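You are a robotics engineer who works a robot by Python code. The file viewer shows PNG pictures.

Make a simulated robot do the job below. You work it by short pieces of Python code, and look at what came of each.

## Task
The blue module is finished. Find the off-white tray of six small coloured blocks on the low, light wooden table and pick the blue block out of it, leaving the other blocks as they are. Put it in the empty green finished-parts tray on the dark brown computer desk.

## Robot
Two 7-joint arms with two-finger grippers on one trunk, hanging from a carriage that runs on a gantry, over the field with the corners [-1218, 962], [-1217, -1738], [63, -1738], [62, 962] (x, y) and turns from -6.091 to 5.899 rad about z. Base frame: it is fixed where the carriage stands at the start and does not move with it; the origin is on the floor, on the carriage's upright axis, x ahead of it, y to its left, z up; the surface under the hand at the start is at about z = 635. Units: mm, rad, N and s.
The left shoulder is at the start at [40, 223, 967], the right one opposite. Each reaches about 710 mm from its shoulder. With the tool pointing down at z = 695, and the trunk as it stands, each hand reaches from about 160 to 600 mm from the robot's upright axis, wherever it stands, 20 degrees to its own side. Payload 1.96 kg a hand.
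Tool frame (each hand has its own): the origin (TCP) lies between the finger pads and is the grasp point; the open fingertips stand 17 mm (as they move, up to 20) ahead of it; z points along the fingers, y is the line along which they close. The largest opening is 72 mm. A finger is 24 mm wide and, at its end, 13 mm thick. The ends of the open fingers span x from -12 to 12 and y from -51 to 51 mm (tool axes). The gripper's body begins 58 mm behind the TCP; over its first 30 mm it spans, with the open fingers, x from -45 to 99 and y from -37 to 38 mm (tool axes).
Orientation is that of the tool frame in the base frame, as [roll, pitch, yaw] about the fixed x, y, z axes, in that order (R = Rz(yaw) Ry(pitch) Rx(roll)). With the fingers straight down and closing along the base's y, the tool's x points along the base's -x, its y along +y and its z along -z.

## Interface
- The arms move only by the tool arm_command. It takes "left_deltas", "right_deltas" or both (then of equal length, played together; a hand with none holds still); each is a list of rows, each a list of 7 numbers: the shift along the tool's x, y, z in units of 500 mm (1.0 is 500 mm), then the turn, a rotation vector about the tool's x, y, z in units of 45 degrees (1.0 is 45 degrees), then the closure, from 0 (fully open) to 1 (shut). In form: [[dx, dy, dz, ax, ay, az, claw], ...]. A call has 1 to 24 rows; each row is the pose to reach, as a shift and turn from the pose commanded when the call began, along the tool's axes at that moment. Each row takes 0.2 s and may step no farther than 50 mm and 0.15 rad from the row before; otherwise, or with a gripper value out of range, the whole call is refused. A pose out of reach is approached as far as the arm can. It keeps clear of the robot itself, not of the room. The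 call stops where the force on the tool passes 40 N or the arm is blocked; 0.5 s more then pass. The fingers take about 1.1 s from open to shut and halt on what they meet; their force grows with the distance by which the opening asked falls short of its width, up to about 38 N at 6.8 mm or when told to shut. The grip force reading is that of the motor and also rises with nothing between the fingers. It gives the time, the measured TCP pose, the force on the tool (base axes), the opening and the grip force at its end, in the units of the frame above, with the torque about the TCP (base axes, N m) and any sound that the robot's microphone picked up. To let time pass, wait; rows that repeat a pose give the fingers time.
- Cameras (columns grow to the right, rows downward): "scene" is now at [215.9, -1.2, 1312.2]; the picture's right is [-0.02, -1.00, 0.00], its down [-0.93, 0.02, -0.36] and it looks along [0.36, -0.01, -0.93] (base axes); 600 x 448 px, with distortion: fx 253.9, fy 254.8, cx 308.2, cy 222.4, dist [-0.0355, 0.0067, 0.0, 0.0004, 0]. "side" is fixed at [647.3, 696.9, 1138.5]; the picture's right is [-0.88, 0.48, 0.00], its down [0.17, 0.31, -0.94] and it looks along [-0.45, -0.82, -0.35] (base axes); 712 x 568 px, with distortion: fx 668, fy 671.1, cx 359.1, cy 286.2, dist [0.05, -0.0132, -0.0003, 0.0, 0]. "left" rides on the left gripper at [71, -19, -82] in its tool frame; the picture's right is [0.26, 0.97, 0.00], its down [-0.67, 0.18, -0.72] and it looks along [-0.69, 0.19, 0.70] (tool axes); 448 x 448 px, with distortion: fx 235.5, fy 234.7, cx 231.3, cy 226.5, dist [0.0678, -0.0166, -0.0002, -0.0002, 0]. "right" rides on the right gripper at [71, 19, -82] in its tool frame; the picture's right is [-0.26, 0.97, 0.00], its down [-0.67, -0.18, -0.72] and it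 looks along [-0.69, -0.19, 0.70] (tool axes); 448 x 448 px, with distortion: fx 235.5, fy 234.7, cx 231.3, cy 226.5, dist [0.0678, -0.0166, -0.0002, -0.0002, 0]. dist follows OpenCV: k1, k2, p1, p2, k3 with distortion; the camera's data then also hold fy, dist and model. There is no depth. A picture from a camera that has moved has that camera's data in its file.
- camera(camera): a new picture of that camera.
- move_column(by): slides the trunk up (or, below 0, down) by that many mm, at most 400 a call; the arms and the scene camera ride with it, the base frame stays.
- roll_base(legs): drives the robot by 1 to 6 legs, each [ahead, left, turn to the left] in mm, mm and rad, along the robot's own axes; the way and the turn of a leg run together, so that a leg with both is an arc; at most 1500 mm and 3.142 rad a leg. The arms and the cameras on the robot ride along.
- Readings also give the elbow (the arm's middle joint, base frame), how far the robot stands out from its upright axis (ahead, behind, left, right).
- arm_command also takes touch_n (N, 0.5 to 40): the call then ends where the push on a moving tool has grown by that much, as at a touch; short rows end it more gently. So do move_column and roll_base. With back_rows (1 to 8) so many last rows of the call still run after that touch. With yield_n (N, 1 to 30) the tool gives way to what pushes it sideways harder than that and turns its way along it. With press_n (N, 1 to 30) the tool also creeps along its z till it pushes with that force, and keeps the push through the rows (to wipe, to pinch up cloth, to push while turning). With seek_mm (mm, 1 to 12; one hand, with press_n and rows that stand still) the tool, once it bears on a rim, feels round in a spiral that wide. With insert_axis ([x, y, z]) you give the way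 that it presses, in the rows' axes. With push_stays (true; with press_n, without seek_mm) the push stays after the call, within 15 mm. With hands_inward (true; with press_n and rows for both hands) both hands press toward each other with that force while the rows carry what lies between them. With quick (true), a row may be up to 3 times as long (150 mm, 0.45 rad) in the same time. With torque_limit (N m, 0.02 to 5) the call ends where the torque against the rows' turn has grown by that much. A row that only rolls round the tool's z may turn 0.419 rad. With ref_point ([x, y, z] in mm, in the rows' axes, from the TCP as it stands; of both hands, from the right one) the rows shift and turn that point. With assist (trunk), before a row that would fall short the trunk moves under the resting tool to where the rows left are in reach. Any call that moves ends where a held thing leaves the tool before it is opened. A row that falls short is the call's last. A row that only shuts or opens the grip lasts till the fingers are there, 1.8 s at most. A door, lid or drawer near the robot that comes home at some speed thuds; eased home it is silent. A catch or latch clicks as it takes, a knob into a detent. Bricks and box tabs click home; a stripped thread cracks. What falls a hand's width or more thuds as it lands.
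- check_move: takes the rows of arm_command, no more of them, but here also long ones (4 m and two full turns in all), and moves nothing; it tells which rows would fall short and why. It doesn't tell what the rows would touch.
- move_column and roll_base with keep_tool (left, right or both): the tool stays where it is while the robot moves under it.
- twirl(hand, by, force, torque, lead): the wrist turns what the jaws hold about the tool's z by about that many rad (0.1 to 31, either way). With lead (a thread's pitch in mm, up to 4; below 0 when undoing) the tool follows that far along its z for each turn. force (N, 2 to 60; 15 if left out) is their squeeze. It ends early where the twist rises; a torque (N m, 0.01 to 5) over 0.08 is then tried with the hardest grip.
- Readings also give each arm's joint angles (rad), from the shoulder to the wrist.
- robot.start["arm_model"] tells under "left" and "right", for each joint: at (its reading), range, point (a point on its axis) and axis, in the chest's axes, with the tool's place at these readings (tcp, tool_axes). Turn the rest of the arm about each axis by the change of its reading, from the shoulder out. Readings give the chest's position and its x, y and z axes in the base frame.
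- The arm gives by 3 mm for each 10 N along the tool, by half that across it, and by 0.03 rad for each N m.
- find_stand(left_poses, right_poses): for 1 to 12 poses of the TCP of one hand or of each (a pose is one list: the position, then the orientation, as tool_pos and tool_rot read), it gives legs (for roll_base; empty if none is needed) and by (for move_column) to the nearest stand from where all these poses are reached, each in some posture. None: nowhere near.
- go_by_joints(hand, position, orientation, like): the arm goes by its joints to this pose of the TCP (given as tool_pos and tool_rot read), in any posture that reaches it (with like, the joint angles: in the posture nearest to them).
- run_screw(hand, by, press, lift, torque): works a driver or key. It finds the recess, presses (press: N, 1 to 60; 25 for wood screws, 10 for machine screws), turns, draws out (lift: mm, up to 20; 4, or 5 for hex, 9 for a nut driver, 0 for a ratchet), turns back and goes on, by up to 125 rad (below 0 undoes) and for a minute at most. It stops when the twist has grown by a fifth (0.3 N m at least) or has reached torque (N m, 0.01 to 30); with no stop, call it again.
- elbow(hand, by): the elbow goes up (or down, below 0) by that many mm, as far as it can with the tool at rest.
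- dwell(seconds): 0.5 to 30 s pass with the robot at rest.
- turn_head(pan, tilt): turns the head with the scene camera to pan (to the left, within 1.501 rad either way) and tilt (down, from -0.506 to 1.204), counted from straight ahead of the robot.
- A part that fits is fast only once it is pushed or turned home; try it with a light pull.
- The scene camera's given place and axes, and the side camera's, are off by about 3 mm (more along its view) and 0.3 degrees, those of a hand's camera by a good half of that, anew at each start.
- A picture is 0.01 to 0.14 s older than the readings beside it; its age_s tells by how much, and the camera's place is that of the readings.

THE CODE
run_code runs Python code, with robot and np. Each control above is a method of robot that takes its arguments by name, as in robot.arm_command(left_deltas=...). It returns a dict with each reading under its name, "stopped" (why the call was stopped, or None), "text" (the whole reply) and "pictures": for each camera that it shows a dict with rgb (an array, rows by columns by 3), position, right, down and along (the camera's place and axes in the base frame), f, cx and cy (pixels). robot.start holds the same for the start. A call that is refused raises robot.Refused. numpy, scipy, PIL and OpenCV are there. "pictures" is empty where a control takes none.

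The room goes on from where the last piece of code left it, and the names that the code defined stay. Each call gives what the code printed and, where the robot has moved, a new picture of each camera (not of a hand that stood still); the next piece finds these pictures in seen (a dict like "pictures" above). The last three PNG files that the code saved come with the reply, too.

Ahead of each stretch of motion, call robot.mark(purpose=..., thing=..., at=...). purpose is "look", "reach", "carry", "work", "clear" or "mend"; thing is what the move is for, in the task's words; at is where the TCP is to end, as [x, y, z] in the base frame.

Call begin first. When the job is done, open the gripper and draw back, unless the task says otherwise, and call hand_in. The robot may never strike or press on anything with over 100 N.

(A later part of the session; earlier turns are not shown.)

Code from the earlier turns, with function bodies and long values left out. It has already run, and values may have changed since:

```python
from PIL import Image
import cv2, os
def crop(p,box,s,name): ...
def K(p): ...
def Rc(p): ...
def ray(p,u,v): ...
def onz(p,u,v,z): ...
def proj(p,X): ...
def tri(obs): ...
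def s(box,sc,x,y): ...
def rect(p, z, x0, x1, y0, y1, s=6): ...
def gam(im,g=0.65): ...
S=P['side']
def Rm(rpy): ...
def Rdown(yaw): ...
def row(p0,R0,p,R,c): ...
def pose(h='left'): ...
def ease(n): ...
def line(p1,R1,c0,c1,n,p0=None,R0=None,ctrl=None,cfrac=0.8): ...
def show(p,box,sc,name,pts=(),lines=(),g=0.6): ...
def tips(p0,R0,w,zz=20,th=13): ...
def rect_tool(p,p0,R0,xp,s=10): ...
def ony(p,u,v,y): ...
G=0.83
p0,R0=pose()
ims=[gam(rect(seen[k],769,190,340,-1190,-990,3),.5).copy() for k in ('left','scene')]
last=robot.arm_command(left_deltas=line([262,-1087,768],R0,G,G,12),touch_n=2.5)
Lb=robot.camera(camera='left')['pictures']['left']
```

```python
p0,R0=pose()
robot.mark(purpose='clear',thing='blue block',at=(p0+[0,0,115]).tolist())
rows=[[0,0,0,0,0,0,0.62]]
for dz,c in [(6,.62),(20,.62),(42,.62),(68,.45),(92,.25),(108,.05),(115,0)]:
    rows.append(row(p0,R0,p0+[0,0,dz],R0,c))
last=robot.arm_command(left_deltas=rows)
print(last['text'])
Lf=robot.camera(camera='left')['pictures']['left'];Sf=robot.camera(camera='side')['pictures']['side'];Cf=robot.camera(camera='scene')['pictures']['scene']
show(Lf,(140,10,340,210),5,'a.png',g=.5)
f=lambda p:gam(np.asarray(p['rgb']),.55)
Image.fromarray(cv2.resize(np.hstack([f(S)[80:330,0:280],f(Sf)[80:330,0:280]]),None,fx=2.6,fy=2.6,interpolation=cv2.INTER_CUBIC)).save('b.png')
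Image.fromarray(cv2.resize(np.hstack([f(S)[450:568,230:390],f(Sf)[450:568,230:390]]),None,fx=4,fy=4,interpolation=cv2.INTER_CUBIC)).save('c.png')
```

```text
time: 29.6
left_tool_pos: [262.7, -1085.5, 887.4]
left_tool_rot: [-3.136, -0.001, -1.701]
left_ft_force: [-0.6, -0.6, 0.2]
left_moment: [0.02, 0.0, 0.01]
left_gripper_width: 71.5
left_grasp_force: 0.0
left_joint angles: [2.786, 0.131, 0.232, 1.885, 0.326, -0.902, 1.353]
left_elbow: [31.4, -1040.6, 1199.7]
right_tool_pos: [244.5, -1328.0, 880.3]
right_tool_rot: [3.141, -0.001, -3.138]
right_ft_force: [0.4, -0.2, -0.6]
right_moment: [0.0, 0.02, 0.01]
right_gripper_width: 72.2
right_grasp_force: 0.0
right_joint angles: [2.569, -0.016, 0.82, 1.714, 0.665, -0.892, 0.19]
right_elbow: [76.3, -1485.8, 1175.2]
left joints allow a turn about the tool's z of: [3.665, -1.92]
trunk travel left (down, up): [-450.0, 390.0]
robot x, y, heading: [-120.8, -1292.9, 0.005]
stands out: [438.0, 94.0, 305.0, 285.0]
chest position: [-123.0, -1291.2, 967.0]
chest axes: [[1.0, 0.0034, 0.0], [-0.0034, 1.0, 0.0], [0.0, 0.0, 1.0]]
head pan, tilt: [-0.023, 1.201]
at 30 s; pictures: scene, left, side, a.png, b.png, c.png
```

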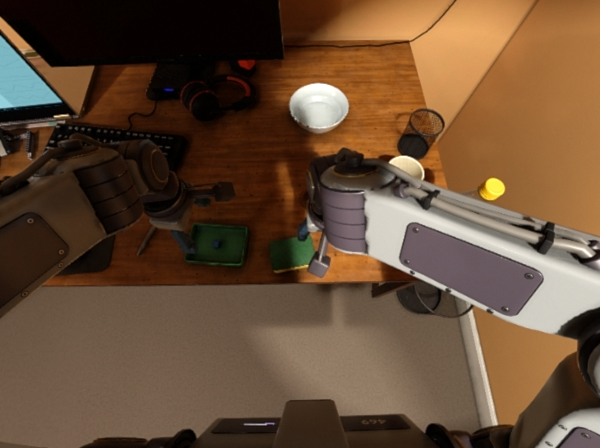

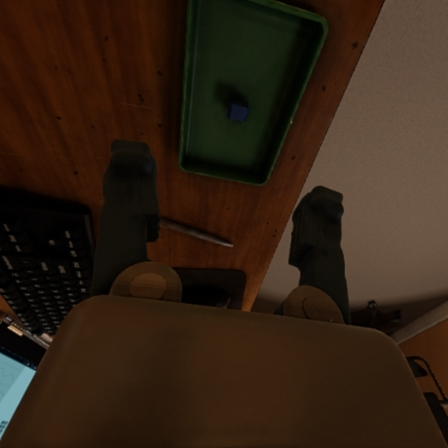

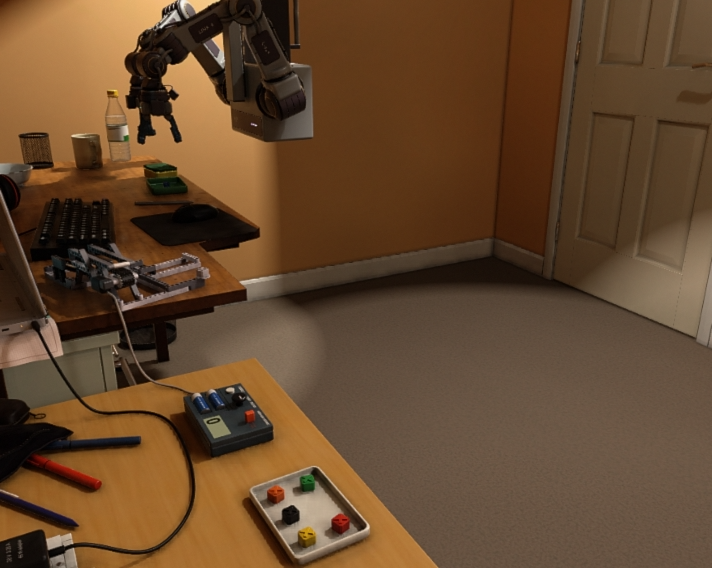

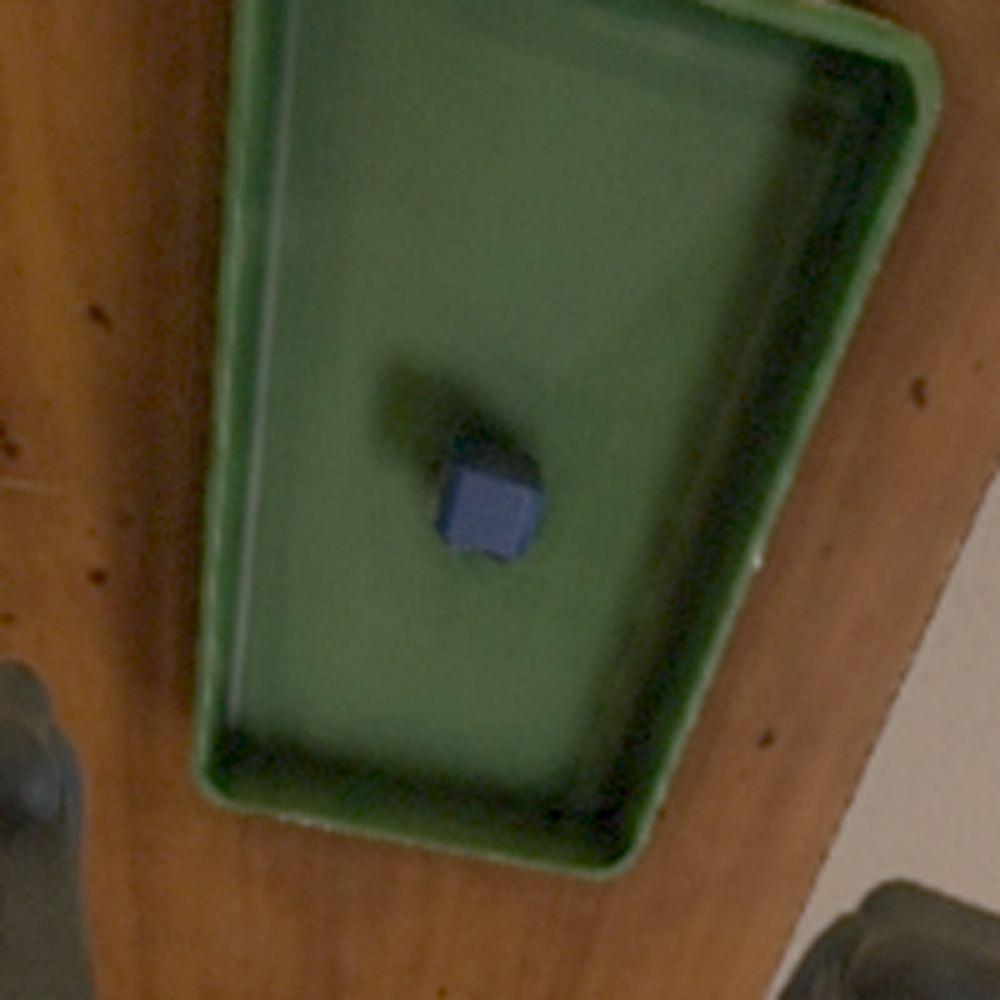

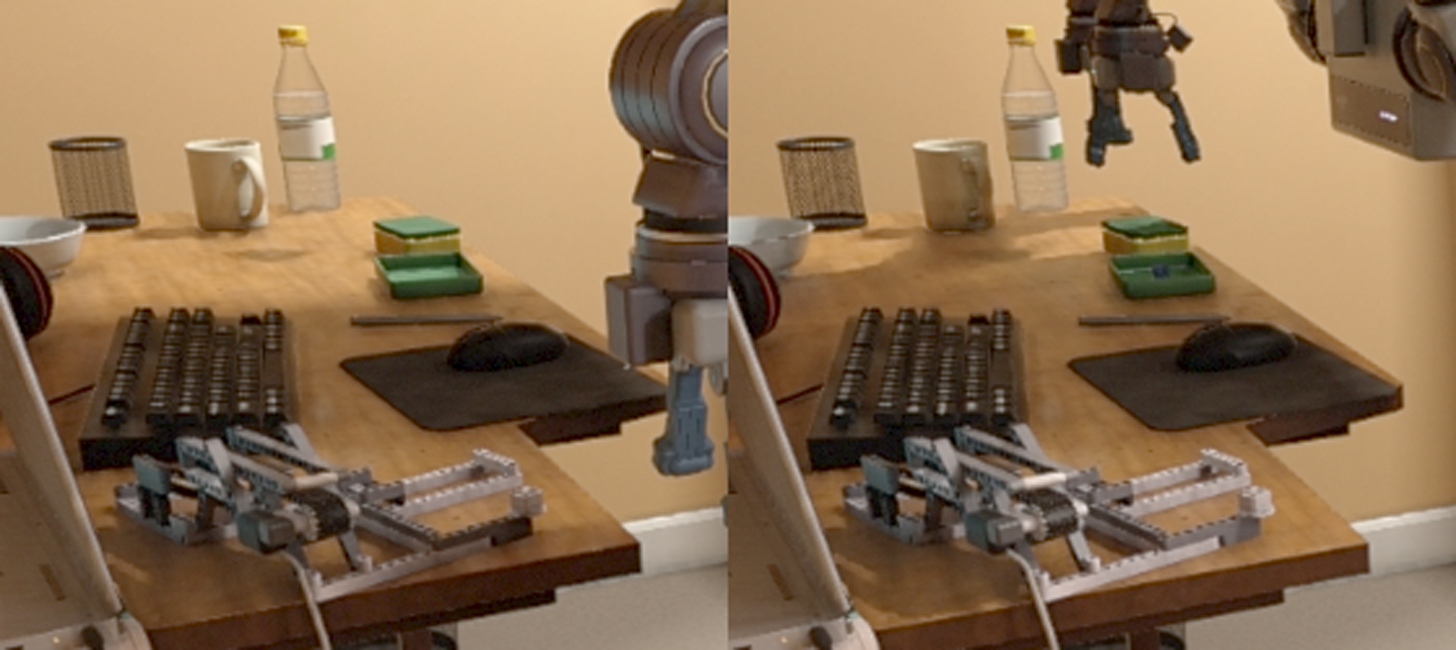

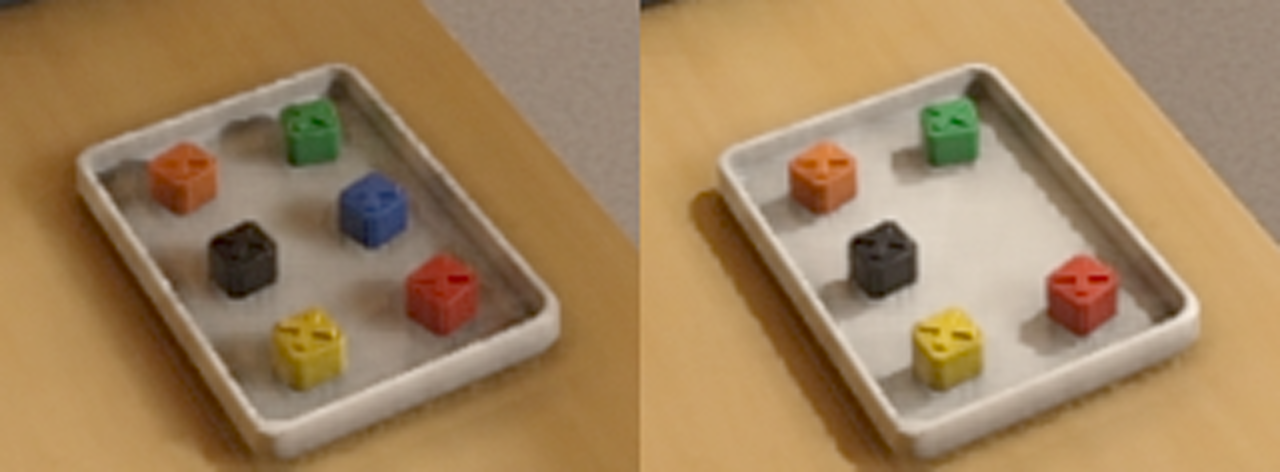

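```python
b=gam(rect(Lf,769,190,340,-1190,-990,3),.5).copy()
a=ims[0]
for im in (a,b):
    for v in (100,378): cv2.line(im,(0,v),(600,v),(255,255,0),1)
Image.fromarray(np.hstack([a,b])).save('a.png')
```

```text
at 30 s; pictures: a.png
```

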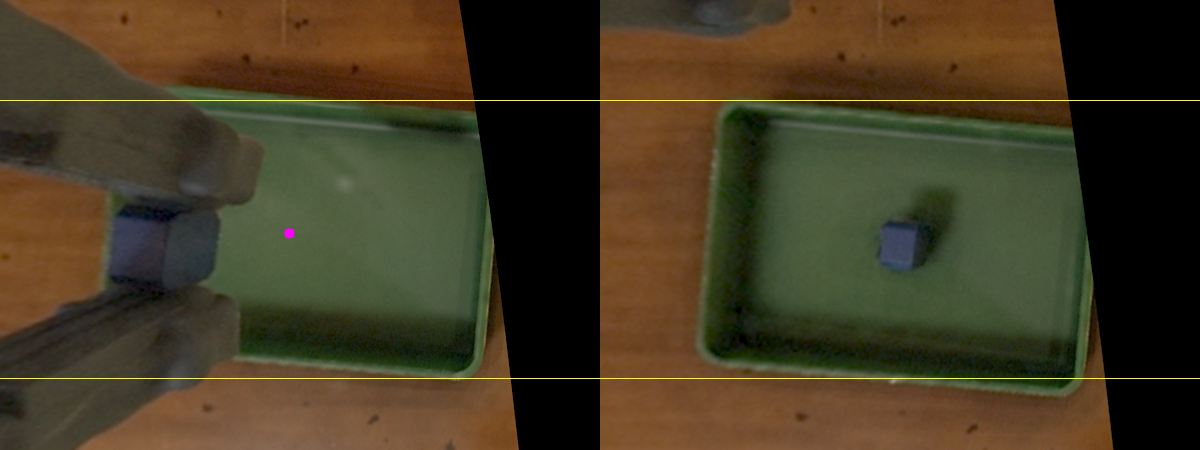

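Request:
hand_in()

```text
Handed in.
```

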